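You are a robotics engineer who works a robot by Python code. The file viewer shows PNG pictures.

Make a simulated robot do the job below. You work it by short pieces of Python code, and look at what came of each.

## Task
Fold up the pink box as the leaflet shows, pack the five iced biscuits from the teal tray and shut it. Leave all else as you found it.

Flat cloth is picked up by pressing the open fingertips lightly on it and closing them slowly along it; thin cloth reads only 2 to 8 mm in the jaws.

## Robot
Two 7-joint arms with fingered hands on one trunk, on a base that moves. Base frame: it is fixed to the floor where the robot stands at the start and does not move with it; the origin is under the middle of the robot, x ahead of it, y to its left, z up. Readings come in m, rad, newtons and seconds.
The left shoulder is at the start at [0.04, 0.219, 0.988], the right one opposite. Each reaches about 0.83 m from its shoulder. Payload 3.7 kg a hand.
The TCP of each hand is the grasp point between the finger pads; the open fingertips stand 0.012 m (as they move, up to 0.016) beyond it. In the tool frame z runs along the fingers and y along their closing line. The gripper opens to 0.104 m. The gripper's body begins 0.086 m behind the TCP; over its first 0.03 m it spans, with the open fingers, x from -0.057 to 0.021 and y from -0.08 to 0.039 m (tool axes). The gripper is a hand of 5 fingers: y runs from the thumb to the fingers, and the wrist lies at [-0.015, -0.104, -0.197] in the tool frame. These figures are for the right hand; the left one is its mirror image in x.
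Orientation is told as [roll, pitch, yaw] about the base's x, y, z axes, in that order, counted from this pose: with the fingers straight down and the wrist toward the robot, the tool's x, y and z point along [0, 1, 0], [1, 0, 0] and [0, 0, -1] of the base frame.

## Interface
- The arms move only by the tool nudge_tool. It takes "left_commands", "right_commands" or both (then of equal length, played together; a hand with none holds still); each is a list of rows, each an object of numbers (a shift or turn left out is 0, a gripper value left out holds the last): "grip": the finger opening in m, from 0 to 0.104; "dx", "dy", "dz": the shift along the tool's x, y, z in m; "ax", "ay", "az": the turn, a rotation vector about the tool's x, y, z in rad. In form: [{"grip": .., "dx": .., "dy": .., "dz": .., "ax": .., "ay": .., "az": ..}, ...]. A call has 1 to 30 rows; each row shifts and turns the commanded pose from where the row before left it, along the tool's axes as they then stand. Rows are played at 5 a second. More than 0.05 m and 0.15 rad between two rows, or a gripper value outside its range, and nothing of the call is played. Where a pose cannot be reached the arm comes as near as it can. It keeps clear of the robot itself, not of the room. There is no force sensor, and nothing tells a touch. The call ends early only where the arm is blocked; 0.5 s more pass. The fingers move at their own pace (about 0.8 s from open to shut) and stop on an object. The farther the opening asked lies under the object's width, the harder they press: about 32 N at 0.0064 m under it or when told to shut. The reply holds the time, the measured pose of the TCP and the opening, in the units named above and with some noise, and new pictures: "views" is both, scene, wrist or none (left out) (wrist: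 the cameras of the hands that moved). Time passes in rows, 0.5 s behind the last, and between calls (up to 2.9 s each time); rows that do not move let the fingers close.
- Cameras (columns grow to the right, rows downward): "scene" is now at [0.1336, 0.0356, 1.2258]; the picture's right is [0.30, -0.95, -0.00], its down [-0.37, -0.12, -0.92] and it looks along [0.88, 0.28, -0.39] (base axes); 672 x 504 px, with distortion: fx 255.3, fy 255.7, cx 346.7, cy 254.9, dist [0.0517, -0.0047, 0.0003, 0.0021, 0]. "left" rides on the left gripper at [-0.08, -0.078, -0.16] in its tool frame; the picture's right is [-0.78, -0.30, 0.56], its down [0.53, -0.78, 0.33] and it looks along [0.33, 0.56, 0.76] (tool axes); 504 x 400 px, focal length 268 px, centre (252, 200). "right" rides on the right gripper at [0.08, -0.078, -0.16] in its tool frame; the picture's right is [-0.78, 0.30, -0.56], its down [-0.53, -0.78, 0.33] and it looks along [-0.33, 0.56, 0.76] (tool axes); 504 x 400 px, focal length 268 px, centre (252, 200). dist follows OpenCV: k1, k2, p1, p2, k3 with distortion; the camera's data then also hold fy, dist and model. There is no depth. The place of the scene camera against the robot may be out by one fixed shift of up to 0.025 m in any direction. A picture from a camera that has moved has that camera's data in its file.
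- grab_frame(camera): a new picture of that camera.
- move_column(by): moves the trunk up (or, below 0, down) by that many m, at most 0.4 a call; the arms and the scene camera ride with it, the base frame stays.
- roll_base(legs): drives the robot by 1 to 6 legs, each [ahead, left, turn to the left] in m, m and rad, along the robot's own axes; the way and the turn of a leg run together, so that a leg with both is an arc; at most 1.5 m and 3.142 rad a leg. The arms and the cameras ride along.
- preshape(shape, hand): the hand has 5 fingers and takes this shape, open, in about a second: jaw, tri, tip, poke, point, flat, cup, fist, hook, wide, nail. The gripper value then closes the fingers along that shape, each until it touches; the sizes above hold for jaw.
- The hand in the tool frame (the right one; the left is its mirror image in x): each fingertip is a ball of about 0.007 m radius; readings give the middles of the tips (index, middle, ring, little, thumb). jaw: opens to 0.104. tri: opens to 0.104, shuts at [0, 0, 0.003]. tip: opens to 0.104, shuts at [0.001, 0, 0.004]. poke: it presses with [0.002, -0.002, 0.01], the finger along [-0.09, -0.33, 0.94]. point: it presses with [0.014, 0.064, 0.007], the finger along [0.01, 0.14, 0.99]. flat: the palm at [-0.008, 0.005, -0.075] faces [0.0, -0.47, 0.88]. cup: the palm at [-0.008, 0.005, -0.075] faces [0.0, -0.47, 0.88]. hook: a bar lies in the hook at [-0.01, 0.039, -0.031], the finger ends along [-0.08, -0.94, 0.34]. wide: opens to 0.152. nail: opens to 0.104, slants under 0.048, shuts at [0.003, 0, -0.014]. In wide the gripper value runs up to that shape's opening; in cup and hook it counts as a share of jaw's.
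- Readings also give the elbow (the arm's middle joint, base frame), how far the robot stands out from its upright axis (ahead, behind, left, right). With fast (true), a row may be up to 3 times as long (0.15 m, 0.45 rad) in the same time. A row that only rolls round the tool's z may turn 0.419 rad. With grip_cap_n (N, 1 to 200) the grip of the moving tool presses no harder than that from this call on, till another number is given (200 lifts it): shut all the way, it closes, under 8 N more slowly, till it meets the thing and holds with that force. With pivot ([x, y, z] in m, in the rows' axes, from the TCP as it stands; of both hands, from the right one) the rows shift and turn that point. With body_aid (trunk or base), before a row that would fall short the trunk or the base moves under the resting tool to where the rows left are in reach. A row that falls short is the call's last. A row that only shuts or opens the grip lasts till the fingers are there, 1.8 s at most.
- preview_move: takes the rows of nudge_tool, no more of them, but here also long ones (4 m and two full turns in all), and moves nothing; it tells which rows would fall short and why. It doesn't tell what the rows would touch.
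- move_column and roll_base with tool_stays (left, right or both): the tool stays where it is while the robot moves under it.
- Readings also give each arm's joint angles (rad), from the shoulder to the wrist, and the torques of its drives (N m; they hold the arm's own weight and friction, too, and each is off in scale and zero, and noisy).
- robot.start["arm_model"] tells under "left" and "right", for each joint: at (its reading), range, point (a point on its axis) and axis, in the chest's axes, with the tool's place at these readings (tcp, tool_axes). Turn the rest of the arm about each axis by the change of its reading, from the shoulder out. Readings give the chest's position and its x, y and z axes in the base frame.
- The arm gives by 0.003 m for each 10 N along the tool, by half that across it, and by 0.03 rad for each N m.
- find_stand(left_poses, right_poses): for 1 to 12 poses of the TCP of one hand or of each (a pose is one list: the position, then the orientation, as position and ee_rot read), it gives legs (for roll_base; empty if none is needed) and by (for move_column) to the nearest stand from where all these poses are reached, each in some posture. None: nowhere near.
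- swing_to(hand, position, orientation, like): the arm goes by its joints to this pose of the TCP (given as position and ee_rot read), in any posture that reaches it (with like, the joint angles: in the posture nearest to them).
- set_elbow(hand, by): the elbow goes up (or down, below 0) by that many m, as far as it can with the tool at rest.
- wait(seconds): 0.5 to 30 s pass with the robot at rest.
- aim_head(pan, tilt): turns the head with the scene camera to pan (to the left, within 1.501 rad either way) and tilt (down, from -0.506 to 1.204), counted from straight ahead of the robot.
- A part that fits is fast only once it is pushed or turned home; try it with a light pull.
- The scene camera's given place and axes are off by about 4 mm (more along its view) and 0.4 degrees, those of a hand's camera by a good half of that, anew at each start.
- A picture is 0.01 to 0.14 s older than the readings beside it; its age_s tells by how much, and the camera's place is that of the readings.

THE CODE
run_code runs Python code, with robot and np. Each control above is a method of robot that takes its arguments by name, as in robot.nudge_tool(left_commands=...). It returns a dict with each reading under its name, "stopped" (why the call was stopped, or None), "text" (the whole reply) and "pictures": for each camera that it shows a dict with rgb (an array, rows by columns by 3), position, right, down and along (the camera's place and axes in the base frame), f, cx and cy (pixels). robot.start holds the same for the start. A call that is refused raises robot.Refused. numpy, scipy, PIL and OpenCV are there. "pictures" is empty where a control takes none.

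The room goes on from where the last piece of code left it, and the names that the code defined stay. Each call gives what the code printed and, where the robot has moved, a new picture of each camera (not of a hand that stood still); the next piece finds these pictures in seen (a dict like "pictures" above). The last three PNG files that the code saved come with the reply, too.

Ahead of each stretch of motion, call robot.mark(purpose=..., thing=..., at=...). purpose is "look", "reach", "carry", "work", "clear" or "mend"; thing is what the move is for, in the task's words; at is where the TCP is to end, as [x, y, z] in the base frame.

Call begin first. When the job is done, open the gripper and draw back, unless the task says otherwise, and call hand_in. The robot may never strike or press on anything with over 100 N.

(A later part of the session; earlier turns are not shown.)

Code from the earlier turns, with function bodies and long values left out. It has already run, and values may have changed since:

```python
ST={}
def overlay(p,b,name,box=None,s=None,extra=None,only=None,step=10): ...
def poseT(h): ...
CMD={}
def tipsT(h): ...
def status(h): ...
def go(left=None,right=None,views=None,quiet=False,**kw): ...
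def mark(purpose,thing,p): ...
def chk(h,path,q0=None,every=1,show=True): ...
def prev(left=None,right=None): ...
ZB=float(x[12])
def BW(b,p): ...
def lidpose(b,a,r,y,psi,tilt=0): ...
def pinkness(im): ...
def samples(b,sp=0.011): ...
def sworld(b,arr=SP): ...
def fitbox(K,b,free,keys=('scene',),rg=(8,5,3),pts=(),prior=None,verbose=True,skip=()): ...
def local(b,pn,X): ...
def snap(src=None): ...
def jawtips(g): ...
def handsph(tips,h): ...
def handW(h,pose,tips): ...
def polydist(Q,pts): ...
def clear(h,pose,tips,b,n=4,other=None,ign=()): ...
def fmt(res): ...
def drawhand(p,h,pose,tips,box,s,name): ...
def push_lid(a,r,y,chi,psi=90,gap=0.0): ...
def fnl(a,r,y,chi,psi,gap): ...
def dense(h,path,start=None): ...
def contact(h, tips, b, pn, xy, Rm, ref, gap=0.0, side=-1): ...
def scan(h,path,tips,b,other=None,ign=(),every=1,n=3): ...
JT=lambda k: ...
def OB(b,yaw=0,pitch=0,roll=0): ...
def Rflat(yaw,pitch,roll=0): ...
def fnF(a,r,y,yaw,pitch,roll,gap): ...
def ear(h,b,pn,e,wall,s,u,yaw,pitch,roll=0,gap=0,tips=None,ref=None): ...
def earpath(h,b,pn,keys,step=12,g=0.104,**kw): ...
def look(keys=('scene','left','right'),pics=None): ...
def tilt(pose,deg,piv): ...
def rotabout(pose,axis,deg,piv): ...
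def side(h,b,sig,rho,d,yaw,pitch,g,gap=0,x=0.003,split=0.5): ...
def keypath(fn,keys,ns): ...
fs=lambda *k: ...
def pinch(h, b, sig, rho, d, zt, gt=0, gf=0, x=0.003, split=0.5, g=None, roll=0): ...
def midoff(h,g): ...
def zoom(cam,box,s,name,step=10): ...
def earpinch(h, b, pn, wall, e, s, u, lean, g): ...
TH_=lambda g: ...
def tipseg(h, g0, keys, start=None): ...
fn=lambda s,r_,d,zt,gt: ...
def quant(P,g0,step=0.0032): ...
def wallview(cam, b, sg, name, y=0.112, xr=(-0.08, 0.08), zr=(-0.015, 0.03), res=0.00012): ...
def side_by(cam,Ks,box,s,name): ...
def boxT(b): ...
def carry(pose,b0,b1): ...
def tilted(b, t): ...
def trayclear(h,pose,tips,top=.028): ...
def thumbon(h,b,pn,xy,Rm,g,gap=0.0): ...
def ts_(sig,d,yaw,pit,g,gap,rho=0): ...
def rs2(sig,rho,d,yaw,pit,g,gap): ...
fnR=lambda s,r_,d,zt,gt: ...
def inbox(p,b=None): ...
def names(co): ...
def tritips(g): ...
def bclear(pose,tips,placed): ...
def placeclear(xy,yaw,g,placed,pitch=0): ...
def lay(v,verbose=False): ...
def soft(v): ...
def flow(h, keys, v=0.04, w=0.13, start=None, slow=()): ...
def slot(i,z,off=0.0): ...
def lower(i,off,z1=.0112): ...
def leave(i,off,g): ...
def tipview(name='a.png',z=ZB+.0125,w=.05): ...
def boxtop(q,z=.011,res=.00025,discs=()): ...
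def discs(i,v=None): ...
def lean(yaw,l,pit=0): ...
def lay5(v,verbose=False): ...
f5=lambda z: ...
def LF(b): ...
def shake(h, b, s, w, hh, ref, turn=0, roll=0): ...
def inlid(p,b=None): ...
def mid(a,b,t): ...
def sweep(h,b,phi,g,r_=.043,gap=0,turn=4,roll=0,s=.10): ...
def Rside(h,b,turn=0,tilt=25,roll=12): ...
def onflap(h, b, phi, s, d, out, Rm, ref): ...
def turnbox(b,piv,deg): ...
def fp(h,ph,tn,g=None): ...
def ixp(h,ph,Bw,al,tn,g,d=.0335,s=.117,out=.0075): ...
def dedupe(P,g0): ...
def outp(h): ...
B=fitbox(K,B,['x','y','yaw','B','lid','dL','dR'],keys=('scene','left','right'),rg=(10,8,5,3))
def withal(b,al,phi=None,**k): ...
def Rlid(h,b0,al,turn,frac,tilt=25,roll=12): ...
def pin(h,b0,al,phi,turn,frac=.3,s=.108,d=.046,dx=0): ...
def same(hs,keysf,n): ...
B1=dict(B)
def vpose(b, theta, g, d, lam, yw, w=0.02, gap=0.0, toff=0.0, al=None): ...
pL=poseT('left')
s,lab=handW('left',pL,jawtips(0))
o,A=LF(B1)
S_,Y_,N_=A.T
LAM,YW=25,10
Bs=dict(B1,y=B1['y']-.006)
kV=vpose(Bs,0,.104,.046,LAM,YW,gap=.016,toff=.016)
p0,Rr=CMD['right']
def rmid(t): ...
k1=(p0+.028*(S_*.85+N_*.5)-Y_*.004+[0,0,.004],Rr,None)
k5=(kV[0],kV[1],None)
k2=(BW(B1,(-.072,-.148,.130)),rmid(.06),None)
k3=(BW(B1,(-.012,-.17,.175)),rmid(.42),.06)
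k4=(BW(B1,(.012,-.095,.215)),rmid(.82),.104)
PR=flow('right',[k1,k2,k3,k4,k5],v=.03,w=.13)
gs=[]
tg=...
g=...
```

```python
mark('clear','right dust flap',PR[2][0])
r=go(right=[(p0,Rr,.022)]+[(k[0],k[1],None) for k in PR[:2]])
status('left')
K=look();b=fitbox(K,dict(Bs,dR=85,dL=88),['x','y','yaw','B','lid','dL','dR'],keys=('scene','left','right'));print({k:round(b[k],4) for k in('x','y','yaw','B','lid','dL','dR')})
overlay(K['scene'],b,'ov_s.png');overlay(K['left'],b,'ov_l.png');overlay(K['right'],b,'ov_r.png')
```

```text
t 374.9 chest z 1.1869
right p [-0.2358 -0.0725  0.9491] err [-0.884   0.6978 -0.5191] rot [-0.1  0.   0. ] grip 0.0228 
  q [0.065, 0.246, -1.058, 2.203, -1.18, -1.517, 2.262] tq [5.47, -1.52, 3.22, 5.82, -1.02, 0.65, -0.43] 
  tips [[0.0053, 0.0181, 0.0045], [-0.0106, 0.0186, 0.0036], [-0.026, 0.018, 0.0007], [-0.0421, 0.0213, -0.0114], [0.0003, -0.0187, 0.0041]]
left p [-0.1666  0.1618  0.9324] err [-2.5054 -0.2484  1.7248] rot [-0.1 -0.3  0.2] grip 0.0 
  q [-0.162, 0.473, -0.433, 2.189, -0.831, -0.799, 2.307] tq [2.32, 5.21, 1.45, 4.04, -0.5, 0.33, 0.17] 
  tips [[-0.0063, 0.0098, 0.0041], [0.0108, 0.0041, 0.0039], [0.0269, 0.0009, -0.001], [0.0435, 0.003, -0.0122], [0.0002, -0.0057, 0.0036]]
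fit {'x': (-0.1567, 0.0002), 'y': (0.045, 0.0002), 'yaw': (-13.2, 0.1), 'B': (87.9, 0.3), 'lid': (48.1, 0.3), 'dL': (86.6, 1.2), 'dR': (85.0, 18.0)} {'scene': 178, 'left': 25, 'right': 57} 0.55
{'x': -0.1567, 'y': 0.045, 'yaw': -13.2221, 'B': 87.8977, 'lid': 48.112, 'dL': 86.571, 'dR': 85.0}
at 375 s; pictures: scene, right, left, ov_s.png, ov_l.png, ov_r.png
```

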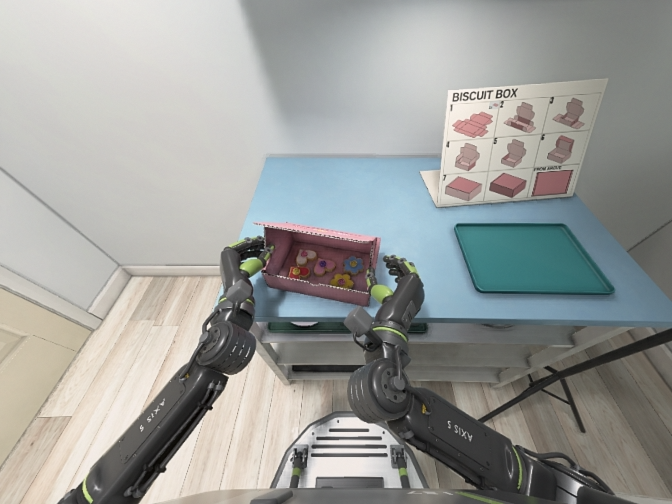

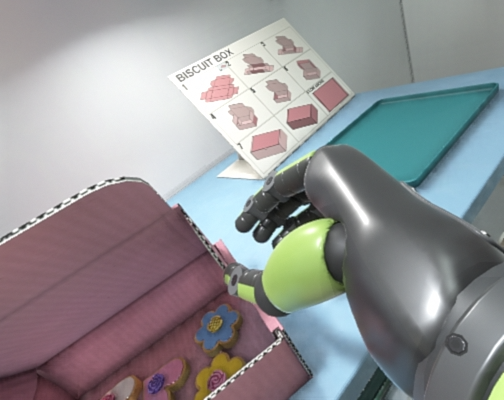

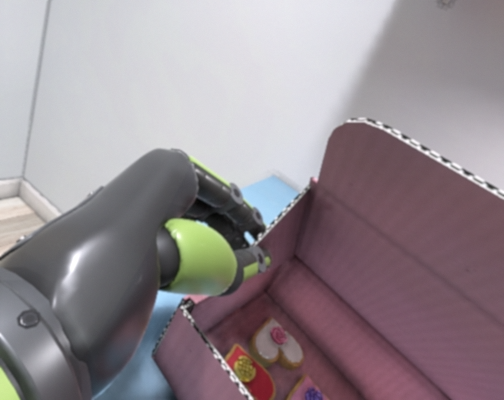

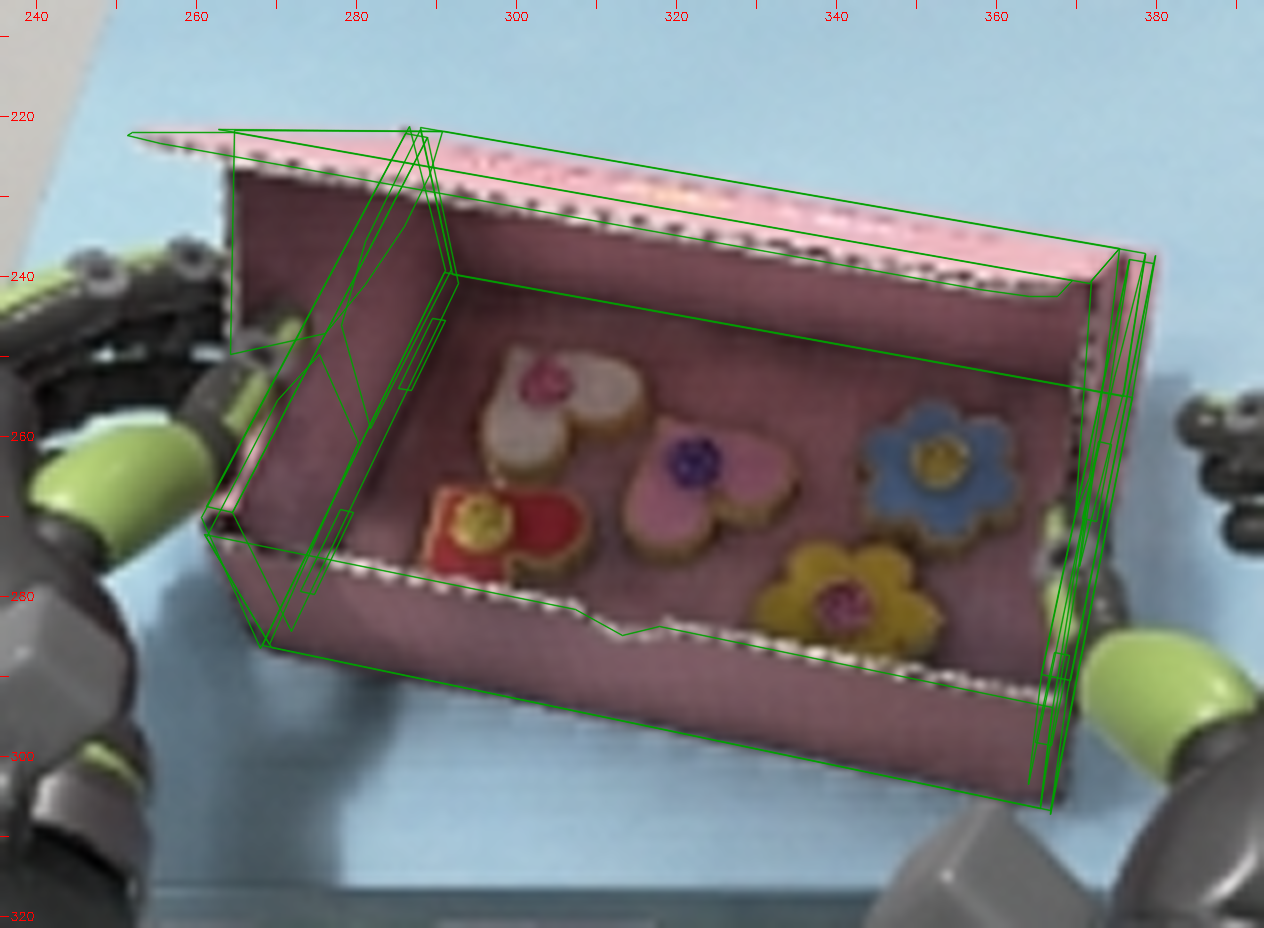

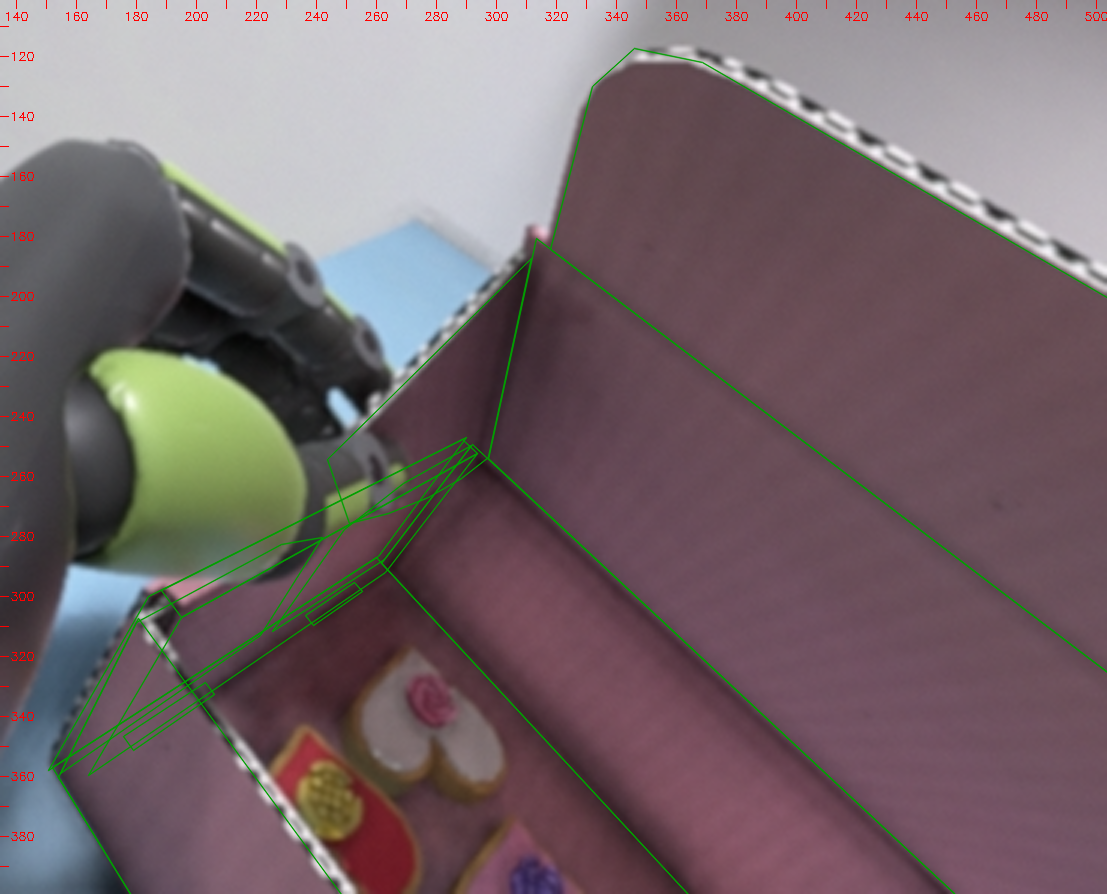

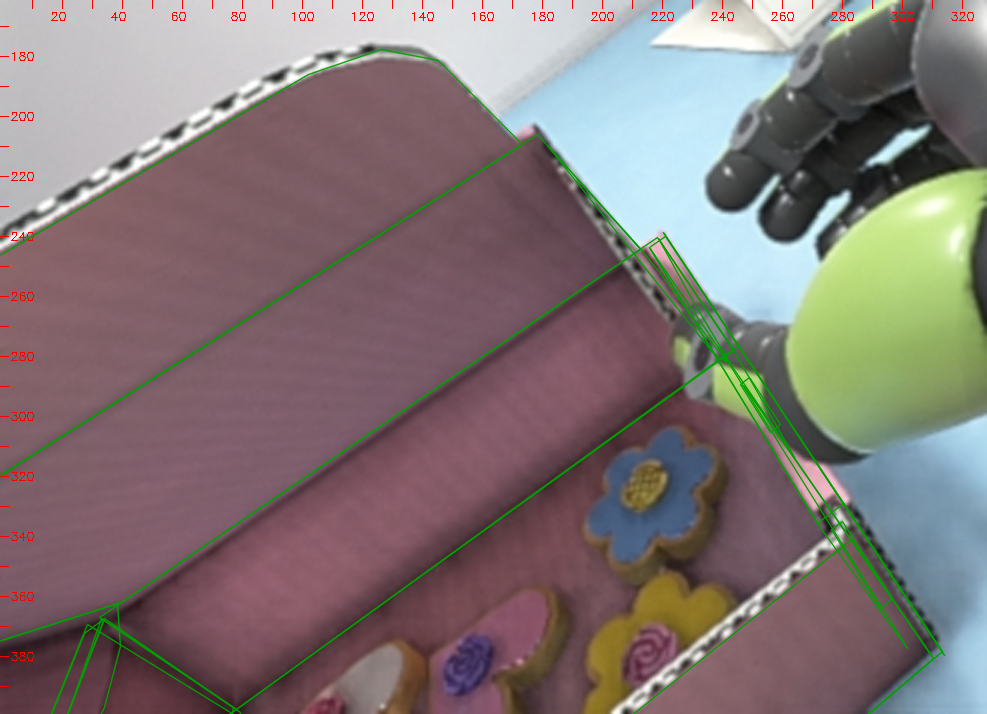

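```python
B.update(b);B['dR']=87;B1=dict(B);al1=180-B1['B']-B1['lid'];print(al1)
pL=poseT('left');WV=.035
kV=vpose(B1,0,.104,.046,LAM,YW,w=WV,gap=.014,toff=.014)
p0,Rr=CMD['right'];print(inbox(p0,B1))
k2=(BW(B1,(-.052,-.158,.140)),rmid(.10),None)
k3=(BW(B1,(-.005,-.172,.178)),rmid(.42),.06)
k4=(BW(B1,(.018,-.095,.216)),rmid(.82),.104)
k5=(kV[0],kV[1],None)
PR=flow('right',[k2,k3,k4,k5],v=.03,w=.13)
g=.022;gs=[]
for k in PR:
    if k[2] is not None:tg=k[2]
    elif not gs:tg=g
    g=g+np.clip(tg-g,-.026,.026);gs.append(g)
print(fmt(clear('right',CMD['right'],jawtips(.022),B1,3)))
for i,(k,g) in enumerate(zip(PR,gs)):
    print(i,inbox(k[0],B1).round(3),round(g,3),fmt(clear('right',k,jawtips(g),B1,3,other=handW('left',pL,jawtips(0)))))
chk('right',PR,every=3)
prev(None,PR)
for th,g,d in((0,.104,.046),(40,.097,.045),(80,.08,.042)):
    k=vpose(B1,th,g,d,LAM,YW,w=WV);print(th,fmt(clear('right',k,jawtips(g),dict(B1,tuck=th),2,other=handW('left',pL,jawtips(0)),ign=[('.*','(lid|tuck|d.)')])),'| L',fmt(clear('left',pL,jawtips(0),dict(B1,tuck=th),1,ign=[('.*','(?!tuck).*')])))
```

```text
43.99025911292674
[-0.0492 -0.133   0.127 ]
tip4/dR 4  thumb/dR 15  tip0/dR 23
0 [-0.052 -0.154  0.137] 0.022 tip4/dR 25  thumb/dR 35  tip0/dR 43
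1 [-0.049 -0.164  0.146] 0.048 tip4/dR 35  thumb/dR 45  tip4/lid 54
2 [-0.038 -0.169  0.156] 0.06 tip4/dR 40  tip4/lid 50  thumb/dR 50
3 [-0.024 -0.172  0.165] 0.06 tip4/dR 41  tip4/lid 44  tip4/tuck 46
4 [-0.011 -0.173  0.173] 0.06 tip4/lid 41  tip4/dR 42  tip4/tuck 43
5 [-0.002 -0.17   0.182] 0.086 tip4/tuck 39  tip4/lid 41  tip4/dR 44
6 [ 0.005 -0.162  0.191] 0.104 tip4/tuck 32  thumb/tuck 40  tip4/lid 42
7 [ 0.011 -0.148  0.2  ] 0.104 tip4/tuck 27  thumb/tuck 37  tip4/lid 44
8 [ 0.015 -0.131  0.208] 0.104 tip4/tuck 26  thumb/tuck 37  tip4/lid 49
9 [ 0.017 -0.112  0.214] 0.104 tip4/tuck 31  thumb/tuck 41  tip4/lid 56
10 [ 0.018 -0.093  0.216] 0.104 tip4/tuck 37  thumb/tuck 46  tip2/lid 58
11 [ 0.017 -0.072  0.215] 0.104 tip4/tuck 37  thumb/tuck 47  tip2/lid 55
12 [ 0.015 -0.047  0.211] 0.104 tip4/tuck 36  thumb/tuck 46  tip2/lid 49
13 [ 0.012 -0.019  0.204] 0.104 tip4/tuck 31  tip2/lid 40  thumb/tuck 41
14 [0.007 0.012 0.195] 0.104 tip4/tuck 24  tip2/lid 29  tip1/lid 32
15 [0.001 0.045 0.184] 0.104 tip2/lid 14  tip4/tuck 14  tip1/lid 17
0 [-0.243 -0.093  0.959] [-0.02  0.29 -0.92  2.36 -1.01 -1.42  2.09] err 0.000 0.00 mg 0.15 [-0.6  -0.31  0.88]
3 [-0.219 -0.117  0.987] [ 0.12  0.3  -0.51  2.51 -0.22 -1.54  1.6 ] err 0.004 0.01 mg 0.00 [-0.55 -0.32  0.89]
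6 [-0.188 -0.114  1.013] [ 0.52  0.45 -0.4   2.33  0.5  -1.73  1.58] err 0.000 0.00 mg 0.18 [-0.44 -0.36  0.95]
9 [-0.165 -0.068  1.037] [ 1.02  0.58 -0.77  1.97  1.07 -1.59  1.64] err 0.000 0.00 mg 0.41 [-0.36 -0.4   1.06]
12 [-0.153 -0.004  1.033] [ 1.28  0.45 -1.06  1.65  1.34 -1.47  1.54] err 0.000 0.00 mg 0.54 [-0.32 -0.36  1.11]
15 [-0.146  0.088  1.007] [ 1.38  0.17 -1.24  1.27  1.48 -1.38  1.41] err 0.000 0.00 mg 0.57 [-0.29 -0.27  1.13]
right hand would fall short: row 3, 4, 5, 6 (row 3: joint 4 at its end (1 is at the shoulder); short by 0.004 m and 0.035 rad; another posture of the arm reaches the last pose; with body_aid the robot looks for a place from which the rows are in reach)
right fingertips at the last pose, as now bent (base frame): [[0.62, 0.185, 0.995], [0.617, 0.17, 0.988], [0.617, 0.154, 0.983], [0.626, 0.136, 0.983], [0.591, 0.172, 1.016]]
0 tip2/B 66  tip3/B 68 | L f0/tuck 47
40 tip0/other-tip0 69  tip2/B 71 | L thumb/tuck 40
80 tip4/other-thumb 53  tip2/B 72 | L thumb/tuck 8
at 375 s; pictures: scene
```

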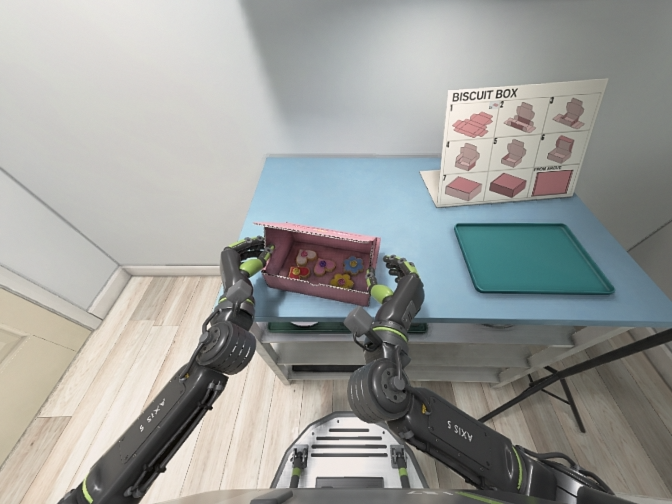

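```python
k2=(BW(B1,(-.038,-.156,.137)),rmid(.07),None)
k3=(BW(B1,(.018,-.165,.172)),rmid(.40),.06)
k4=(BW(B1,(.025,-.09,.208)),rmid(.82),.104)
PR=flow('right',[k2,k3,k4,k5],v=.03,w=.13)
g=.022;gs=[];mn=1
for k in PR:
    if k[2] is not None:tg=k[2]
    elif not gs:tg=g
    g=g+np.clip(tg-g,-.026,.026);gs.append(g)
for i,(k,g) in enumerate(zip(PR,gs)):
    c=clear('right',k,jawtips(g),B1,2,other=handW('left',pL,jawtips(0)));mn=min(mn,c[0][0])
    print(i,inbox(k[0],B1).round(3),round(g,3),fmt(c))
chk('right',PR,every=2)
prev(None,PR)
```

```text
0 [-0.037 -0.157  0.138] 0.048 tip4/dR 17  thumb/dR 27
1 [-0.024 -0.163  0.147] 0.06 tip4/dR 21  thumb/dR 30
2 [-0.008 -0.166  0.156] 0.06 tip4/dR 24  tip4/lid 32
3 [ 0.007 -0.166  0.164] 0.06 tip4/dR 28  tip4/lid 30
4 [ 0.018 -0.165  0.171] 0.06 tip4/dR 31  tip4/lid 32
5 [ 0.023 -0.16   0.18 ] 0.086 tip4/lid 28  tip4/dR 29
6 [ 0.026 -0.149  0.189] 0.104 tip4/tuck 26  tip4/lid 28
7 [ 0.027 -0.134  0.197] 0.104 tip4/tuck 25  tip4/lid 34
8 [ 0.027 -0.116  0.204] 0.104 tip4/tuck 28  thumb/tuck 38
9 [ 0.026 -0.096  0.208] 0.104 tip4/tuck 34  thumb/tuck 43
10 [ 0.023 -0.077  0.208] 0.104 tip4/tuck 36  thumb/tuck 45
11 [ 0.02  -0.052  0.205] 0.104 tip4/tuck 34  thumb/tuck 44
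12 [ 0.015 -0.023  0.2  ] 0.104 tip4/tuck 30  tip2/lid 40
13 [0.008 0.01  0.193] 0.104 tip4/tuck 23  tip2/lid 28
14 [0.001 0.045 0.184] 0.104 tip2/lid 14  tip4/tuck 14
0 [-0.229 -0.099  0.96 ] [ 0.01  0.3  -0.88  2.35 -0.95 -1.41  2.09] err 0.000 0.00 mg 0.16 [-0.59 -0.31  0.88]
2 [-0.203 -0.114  0.978] [ 0.11  0.31 -0.6   2.45 -0.4  -1.44  1.74] err 0.000 0.00 mg 0.07 [-0.55 -0.32  0.89]
4 [-0.177 -0.12   0.994] [ 0.33  0.35 -0.41  2.38  0.12 -1.59  1.56] err 0.000 0.00 mg 0.14 [-0.49 -0.34  0.91]
6 [-0.165 -0.106  1.011] [ 0.61  0.46 -0.46  2.22  0.56 -1.68  1.58] err 0.000 0.00 mg 0.29 [-0.42 -0.37  0.96]
8 [-0.157 -0.074  1.027] [ 0.93  0.54 -0.68  1.99  0.95 -1.62  1.61] err 0.000 0.00 mg 0.39 [-0.37 -0.39  1.03]
10 [-0.151 -0.035  1.03 ] [ 1.16  0.5  -0.91  1.75  1.22 -1.53  1.55] err 0.000 0.00 mg 0.47 [-0.34 -0.37  1.08]
12 [-0.148  0.02   1.023] [ 1.29  0.37 -1.08  1.55  1.34 -1.46  1.5 ] err 0.000 0.00 mg 0.55 [-0.31 -0.33  1.11]
14 [-0.146  0.088  1.007] [ 1.36  0.16 -1.21  1.27  1.45 -1.4   1.41] err 0.000 0.00 mg 0.57 [-0.29 -0.27  1.13]
every row is in reach
right fingertips at the last pose, as now bent (base frame): [[0.62, 0.185, 0.995], [0.617, 0.17, 0.987], [0.617, 0.154, 0.983], [0.626, 0.136, 0.983], [0.592, 0.172, 1.016]]
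at 375 s; pictures: scene
```

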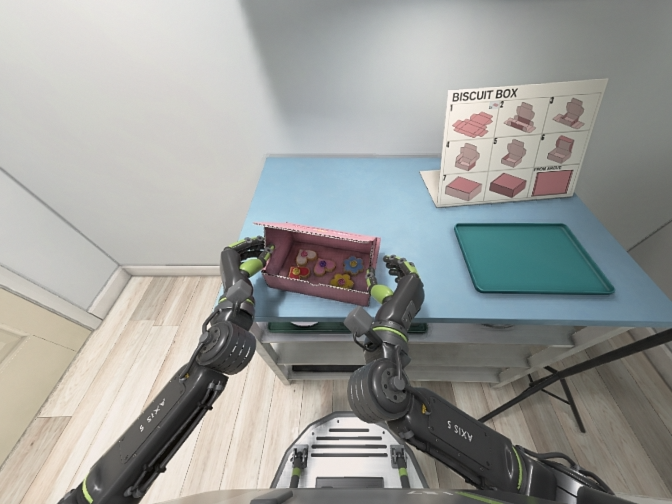

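```python
PR2=[(k[0].copy(),k[1],None) for k in PR]
PR2[0]=(BW(B1,(-.042,-.154,.136)),PR[0][1],None)
PR2[3]=(PR2[3][0],PR2[3][1],.06);PR2[6]=(PR2[6][0],PR2[6][1],.104)
mark('reach','tuck flap of the lid',PR2[-1][0])
r=go(right=PR2)
status('left')
K=look();b=fitbox(K,B1,['x','y','yaw','B','lid','dL'],keys=('scene','left','right'));print({k:round(b[k],4) for k in('x','y','yaw','B','lid','dL','dR')})
print(inlid(tipsT('right'),b).round(4))
overlay(K['scene'],b,'ov_s.png');overlay(K['left'],b,'ov_l.png');overlay(K['right'],b,'ov_r.png')
```

```text
t 378.9 chest z 1.1868
right p [-0.1444  0.0886  1.0074] err [1.3061 0.445  0.816 ] rot [-0.1  0.4  0. ] grip 0.0975 
  q [1.175, 0.056, -0.88, 1.286, 1.161, -1.625, 1.361] tq [18.22, -1.78, 7.27, 3.93, 0.12, 0.49, -0.29] 
  tips [[0.0055, 0.0546, 0.0041], [-0.0105, 0.059, 0.0039], [-0.0274, 0.0591, -0.0005], [-0.0423, 0.0567, -0.0198], [-0.0004, -0.0589, 0.0022]]
left p [-0.1668  0.1636  0.9298] err [-2.6799  1.5459 -0.8752] rot [-0.1 -0.3  0.1] grip 0.0 
  q [-0.159, 0.483, -0.442, 2.189, -0.836, -0.808, 2.318] tq [2.57, 4.65, 1.7, 3.52, -0.51, 0.18, 0.19] 
  tips [[-0.0055, 0.008, 0.0049], [0.0111, 0.0031, 0.0035], [0.0269, 0.0009, -0.001], [0.0435, 0.003, -0.0122], [0.0002, -0.0057, 0.0036]]
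fit {'x': (-0.157, 0.0002), 'y': (0.0437, 0.0002), 'yaw': (-13.4, 0.1), 'B': (87.9, 0.3), 'lid': (48.5, 0.3), 'dL': (86.6, 1.1)} {'scene': 196, 'left': 26, 'right': 44} 0.62
{'x': -0.157, 'y': 0.0437, 'yaw': -13.4154, 'B': 87.9313, 'lid': 48.4882, 'dL': 86.5584, 'dR': 87}
[[ 0.0839  0.0628 -0.0336]
 [ 0.0766  0.0492 -0.0276]
 [ 0.0733  0.0323 -0.0247]
 [ 0.0726  0.0106 -0.0361]
 [ 0.1943  0.037  -0.0258]]
at 379 s; pictures: scene, right, ov_s.png, ov_l.png, ov_r.png
```

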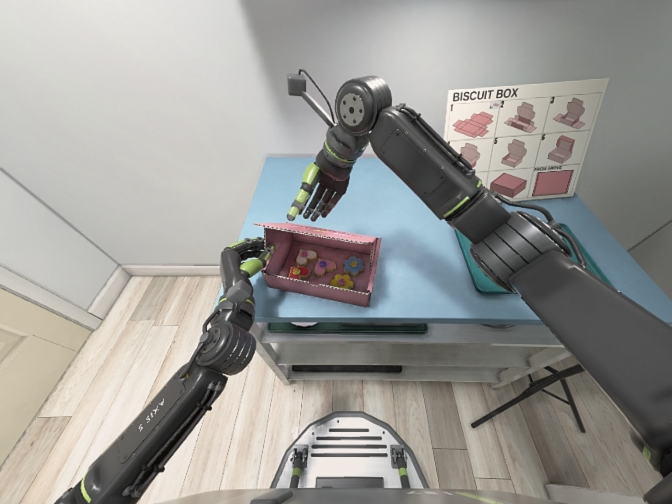

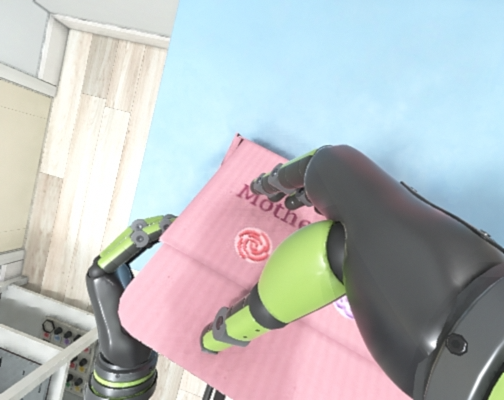

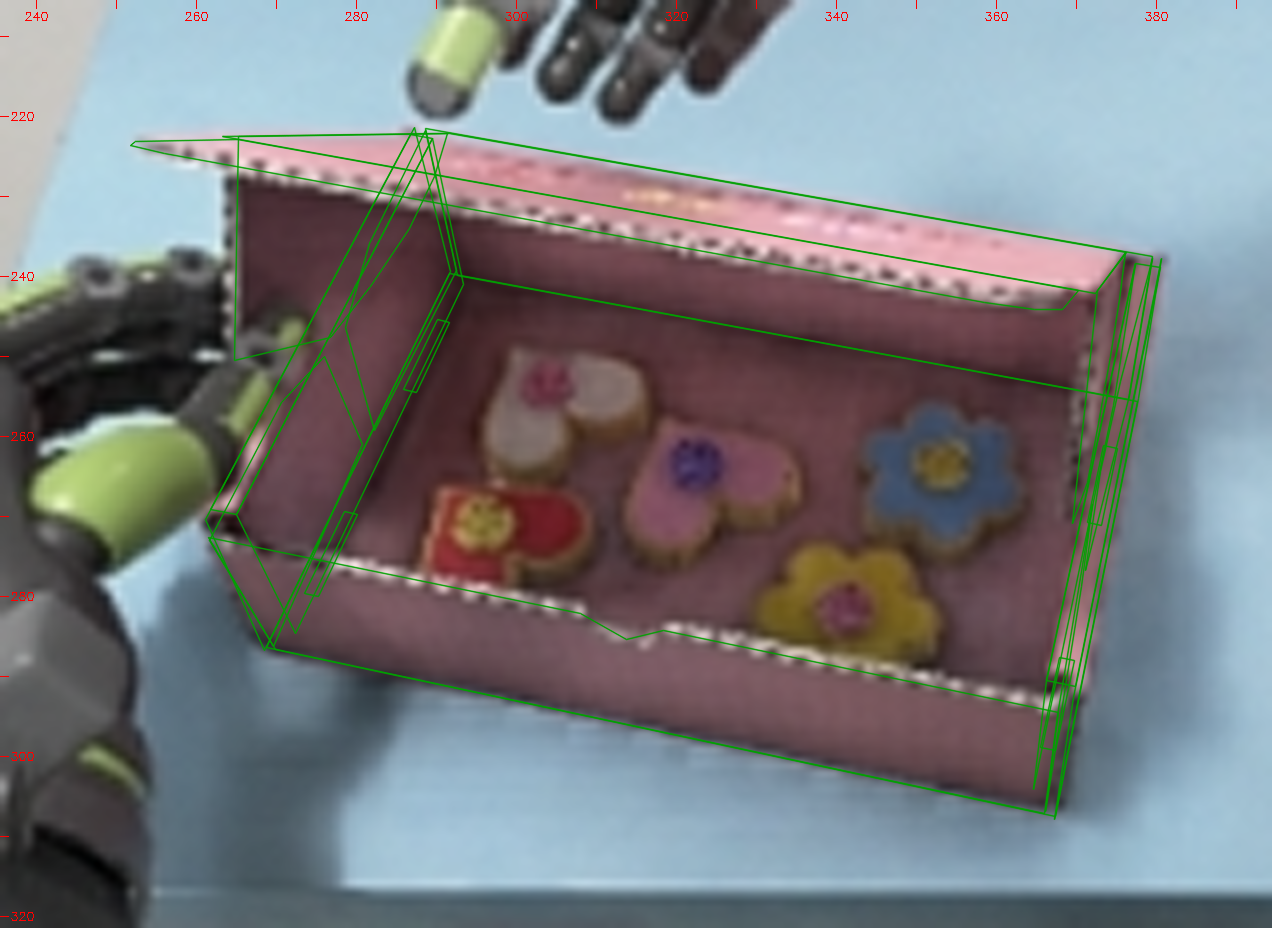

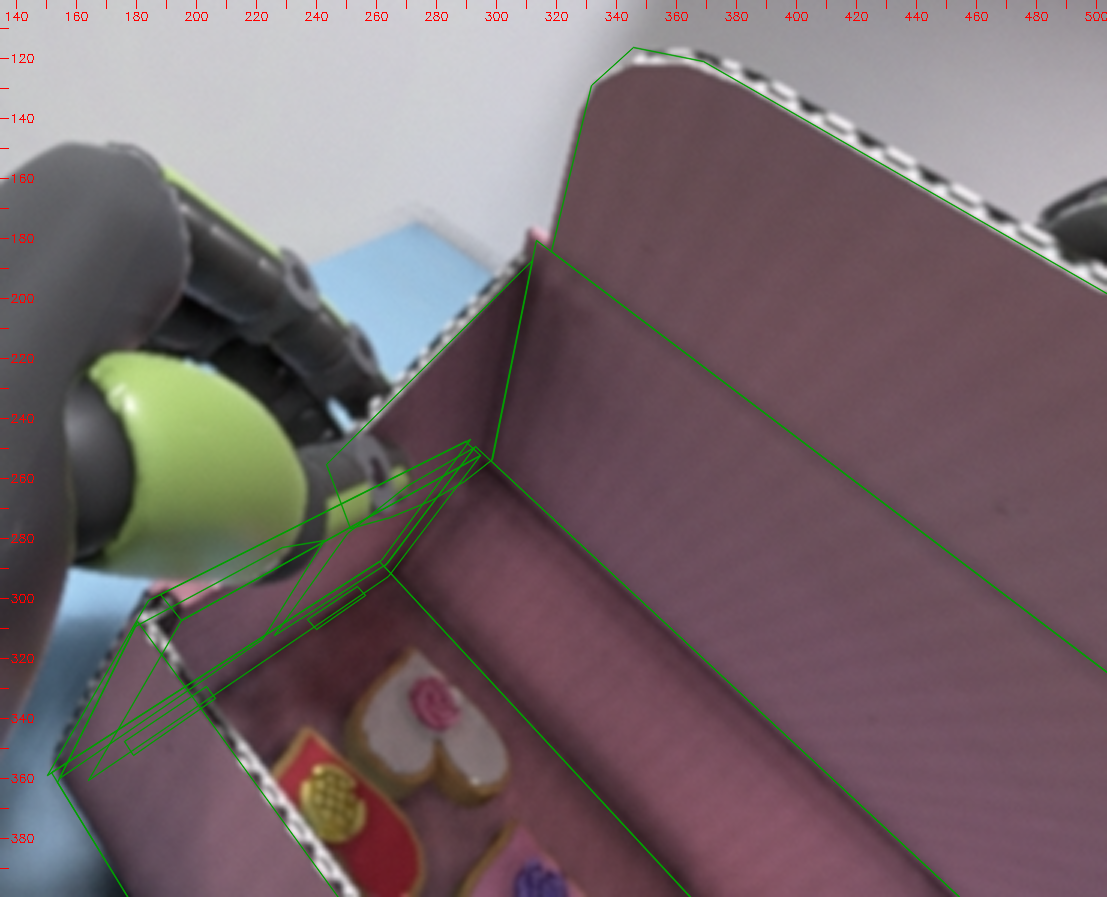

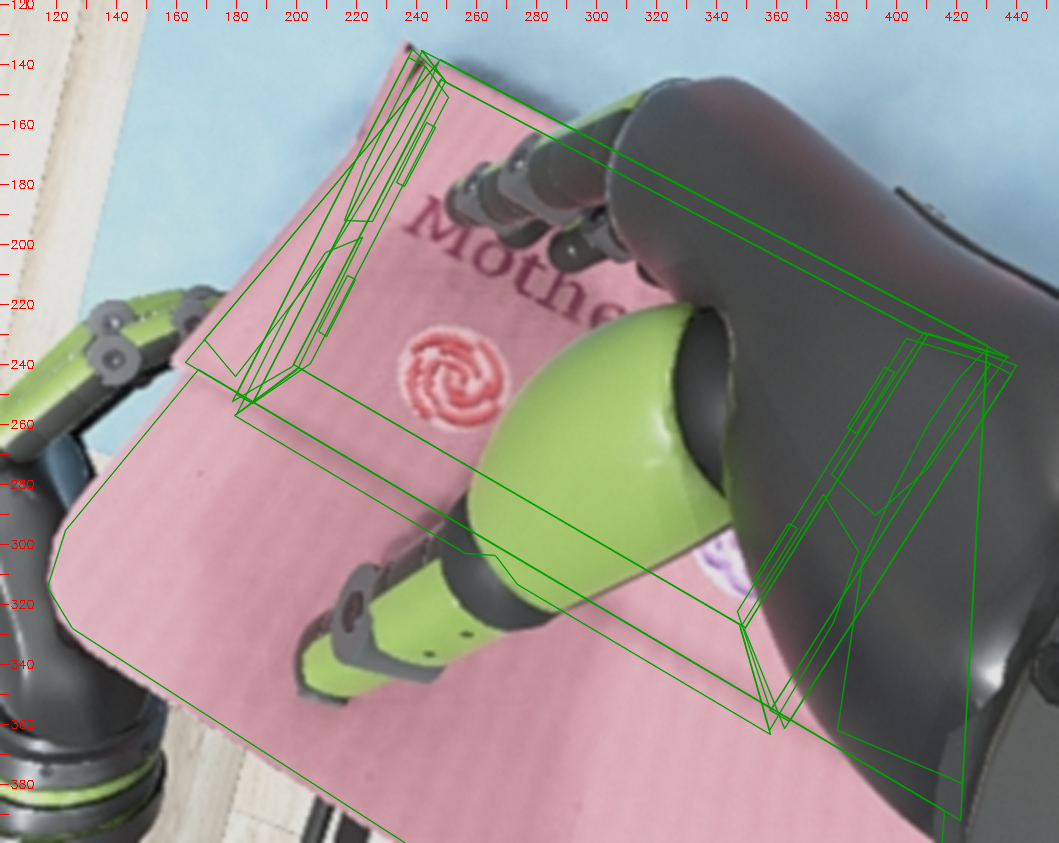

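```python
B.update(b);B1=dict(B)
ER=np.array([.0010,.0005,.0006])
def vp(b,th,g,d,gap=.0015,al=None,w=None,toff=0):
    k=vpose(b,th,g,d,LAM,YW,w=WV if w is None else w,gap=gap,al=al,toff=toff);return (k[0]-ER,k[1])
seq=[(-6,.104,.047,.005),(2,.104,.047,.002),(10,.104,.047,.0015),(18,.104,.047,.0015),(26,.104,.0465,.0015),(34,.100,.046,.0015),(42,.096,.046,.0015)]
PV=[];gl=.104
for th,g,d,gap in seq:
    k=vp(B1,th,g,d,gap);PV.append((k[0],k[1],g if g!=gl else None));gl=g
mark('work','tuck flap of the lid',PV[-1][0])
r=go(right=PV)
status('left')
K=look();b=fitbox(K,dict(B1,tuck=40),['x','y','yaw','B','lid','tuck'],keys=('scene','left','right'));print({k:round(b[k],4) for k in('x','y','yaw','B','lid','tuck')})
print(inlid(tipsT('right'),b).round(4))
overlay(K['scene'],b,'ov_s.png');overlay(K['left'],b,'ov_l.png');overlay(K['right'],b,'ov_r.png')
```

```text
t 381.2 chest z 1.1893
right p [-0.1723  0.0934  0.988 ] err [-1.9295  2.1717  3.1582] rot [ 0.1  0.7 -0.2] grip 0.0993 
  q [1.11, 0.138, -1.019, 1.644, 0.904, -1.559, 1.522] tq [13.56, -0.41, 5.36, 1.43, -0.77, -0.21, -0.71] 
  tips [[0.0057, 0.0509, 0.0052], [-0.0107, 0.0551, 0.0043], [-0.027, 0.0567, 0.0001], [-0.043, 0.0534, -0.0184], [0.0036, -0.0612, 0.0008]]
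left p [-0.1663  0.1625  0.9292] err [-2.1433  0.3832 -1.4752] rot [ 0.  -0.2  0.1] grip 0.0 
  q [-0.159, 0.48, -0.443, 2.178, -0.841, -0.801, 2.327] tq [5.44, 4.98, 4.43, 7.18, -1.74, 0.57, 0.53] 
  tips [[-0.0051, 0.0068, 0.003], [0.0102, 0.0032, 0.0043], [0.0269, 0.0009, -0.001], [0.0435, 0.003, -0.0122], [0.0016, -0.0064, 0.0036]]
fit {'x': (-0.1577, 0.0004), 'y': (0.0397, 0.0003), 'yaw': (-19.2, 0.2), 'B': (82.0, 0.6), 'lid': (60.6, 0.9), 'tuck': (14.5, 1.1)} {'scene': 128, 'left': 14, 'right': 24} 0.68
{'x': -0.1577, 'y': 0.0397, 'yaw': -19.2314, 'B': 82.0384, 'lid': 60.5956, 'tuck': 14.5149}
[[ 0.1065  0.0662 -0.0164]
 [ 0.0973  0.0524 -0.0131]
 [ 0.091   0.0367 -0.0123]
 [ 0.0913  0.0147 -0.0234]
 [ 0.2111  0.0334  0.0078]]
at 381 s; pictures: scene, right, ov_s.png, ov_l.png, ov_r.png
```

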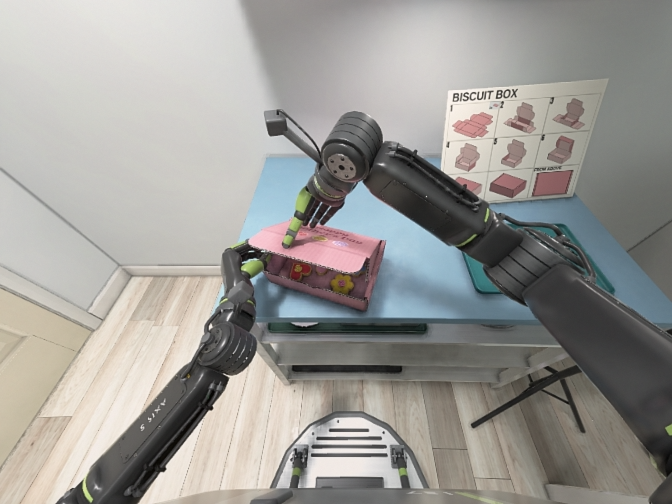

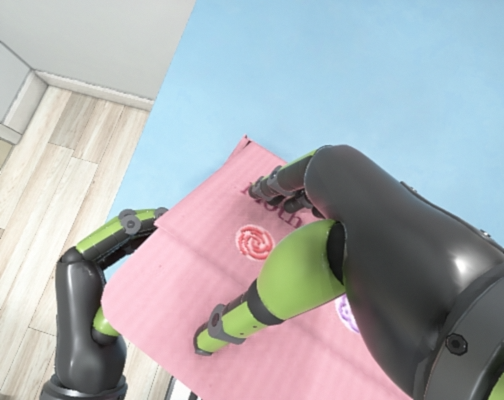

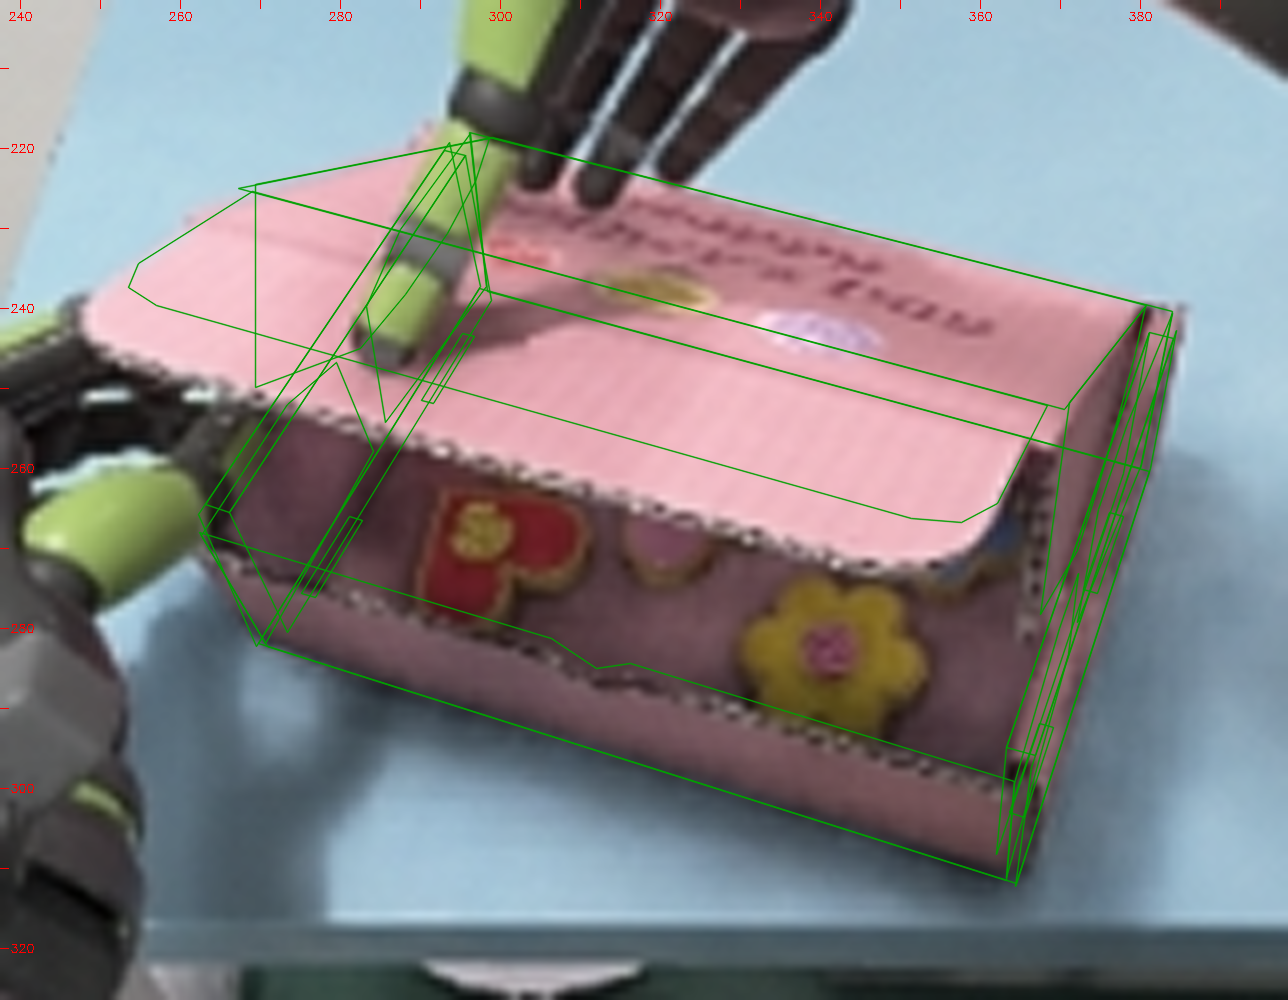

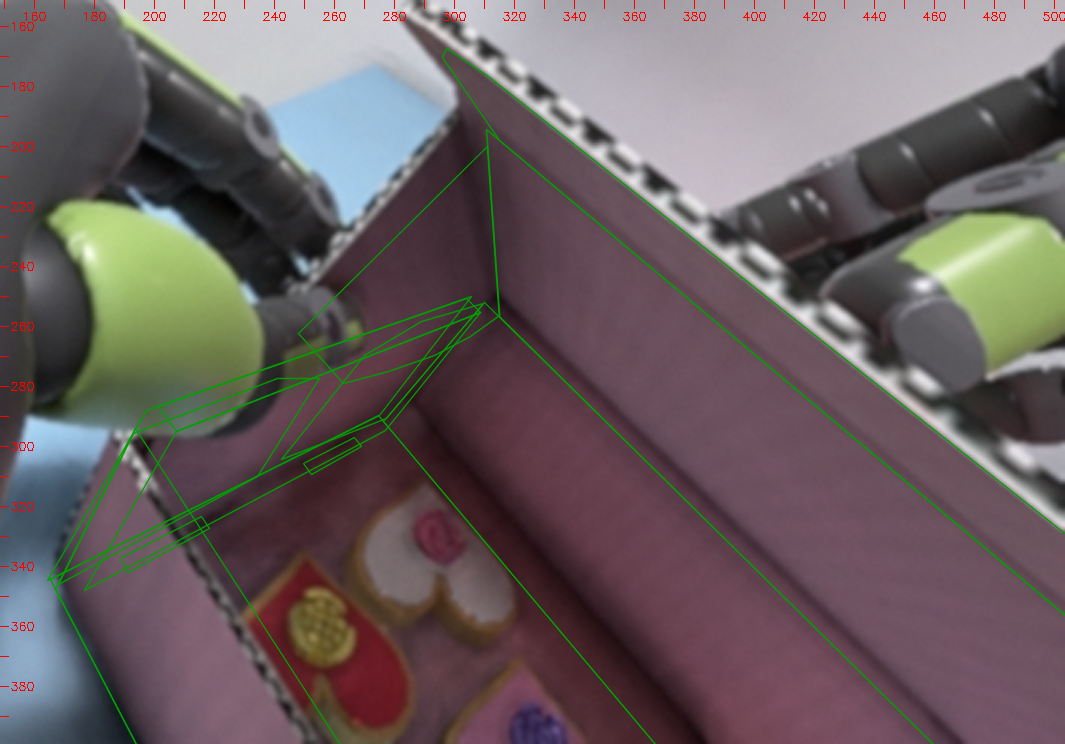

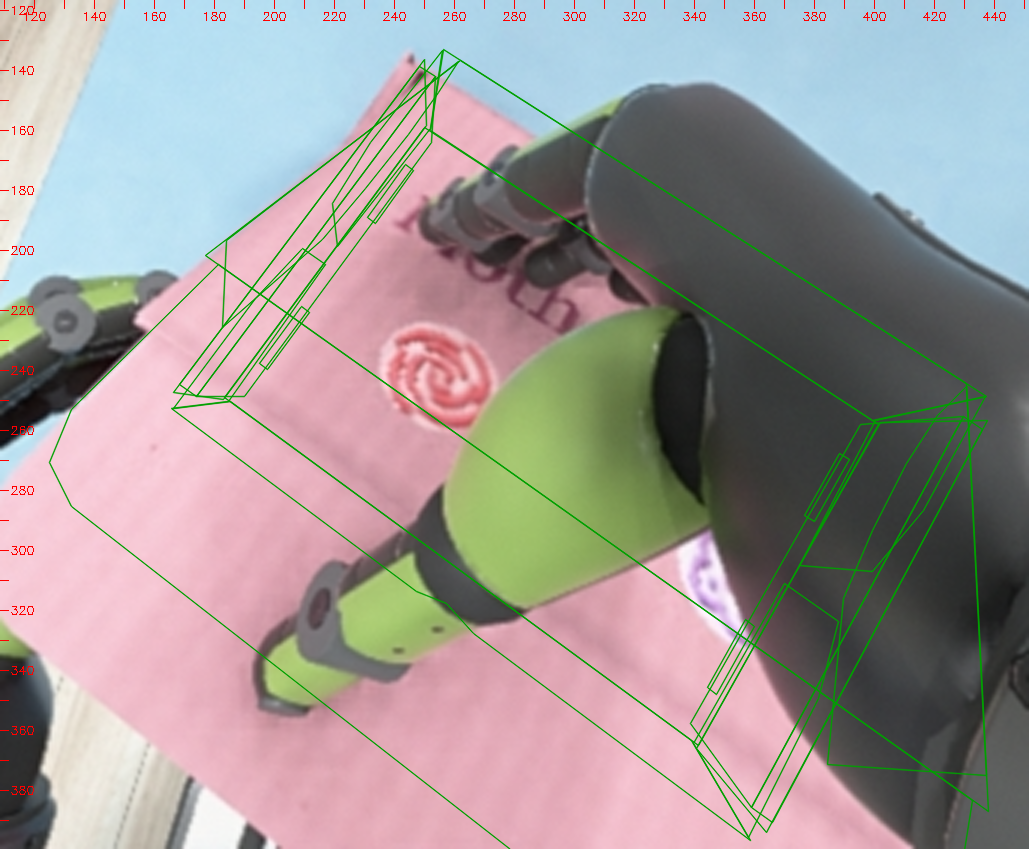

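```python
best=[]
for pit in(-6,-10,-14):
  for tk in(10,18):
    b0=dict(B1,pitch=pit,z=ZB+.0764*np.sin(np.radians(-pit)),yaw=-18,x=-.165,y=.04,tuck=tk,lid=48)
    try:
        b=fitbox(K,b0,['x','y','z','yaw','pitch','roll','lid','tuck'],keys=('scene','left','right'));best.append(b)
    except Exception as e:print(e)
b=best[2]
overlay(K['scene'],b,'ov_s.png');overlay(K['left'],b,'ov_l.png');overlay(K['right'],b,'ov_r.png')
```

```text
fit {'x': (-0.1564, 0.0008), 'y': (0.0374, 0.0003), 'z': (0.8296, 0.0008), 'yaw': (-19.2, 0.1), 'pitch': (-9.3, 0.6), 'roll': (-0.5, 0.1), 'lid': (47.5, 0.6), 'tuck': (22.5, 0.5)} {'scene': 132, 'left': 31, 'right': 44} 0.52
fit {'x': (-0.1564, 0.0007), 'y': (0.0374, 0.0003), 'z': (0.8295, 0.0008), 'yaw': (-19.2, 0.1), 'pitch': (-9.3, 0.6), 'roll': (-0.5, 0.1), 'lid': (47.5, 0.6), 'tuck': (22.5, 0.5)} {'scene': 131, 'left': 32, 'right': 44} 0.51
fit {'x': (-0.1563, 0.0009), 'y': (0.0374, 0.0003), 'z': (0.8294, 0.001), 'yaw': (-19.2, 0.2), 'pitch': (-9.3, 0.7), 'roll': (-0.4, 0.1), 'lid': (47.5, 0.8), 'tuck': (21.7, 1.0)} {'scene': 134, 'left': 30, 'right': 43} 0.51
fit {'x': (-0.1563, 0.0009), 'y': (0.0374, 0.0003), 'z': (0.8293, 0.001), 'yaw': (-19.1, 0.2), 'pitch': (-9.2, 0.7), 'roll': (-0.5, 0.2), 'lid': (47.6, 0.8), 'tuck': (20.7, 0.4)} {'scene': 134, 'left': 28, 'right': 44} 0.54
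fit {'x': (-0.1567, 0.0009), 'y': (0.0375, 0.0003), 'z': (0.8305, 0.001), 'yaw': (-19.4, 0.2), 'pitch': (-9.8, 0.7), 'roll': (-0.5, 0.2), 'lid': (47.5, 0.7), 'tuck': (28.1, 2.0)} {'scene': 128, 'left': 29, 'right': 45} 0.53
fit {'x': (-0.1569, 0.0009), 'y': (0.0374, 0.0003), 'z': (0.8307, 0.001), 'yaw': (-19.4, 0.2), 'pitch': (-9.7, 0.7), 'roll': (-0.6, 0.2), 'lid': (47.6, 0.7), 'tuck': (28.2, 2.0)} {'scene': 132, 'left': 31, 'right': 45} 0.54
at 381 s; pictures: ov_s.png, ov_l.png, ov_r.png
```

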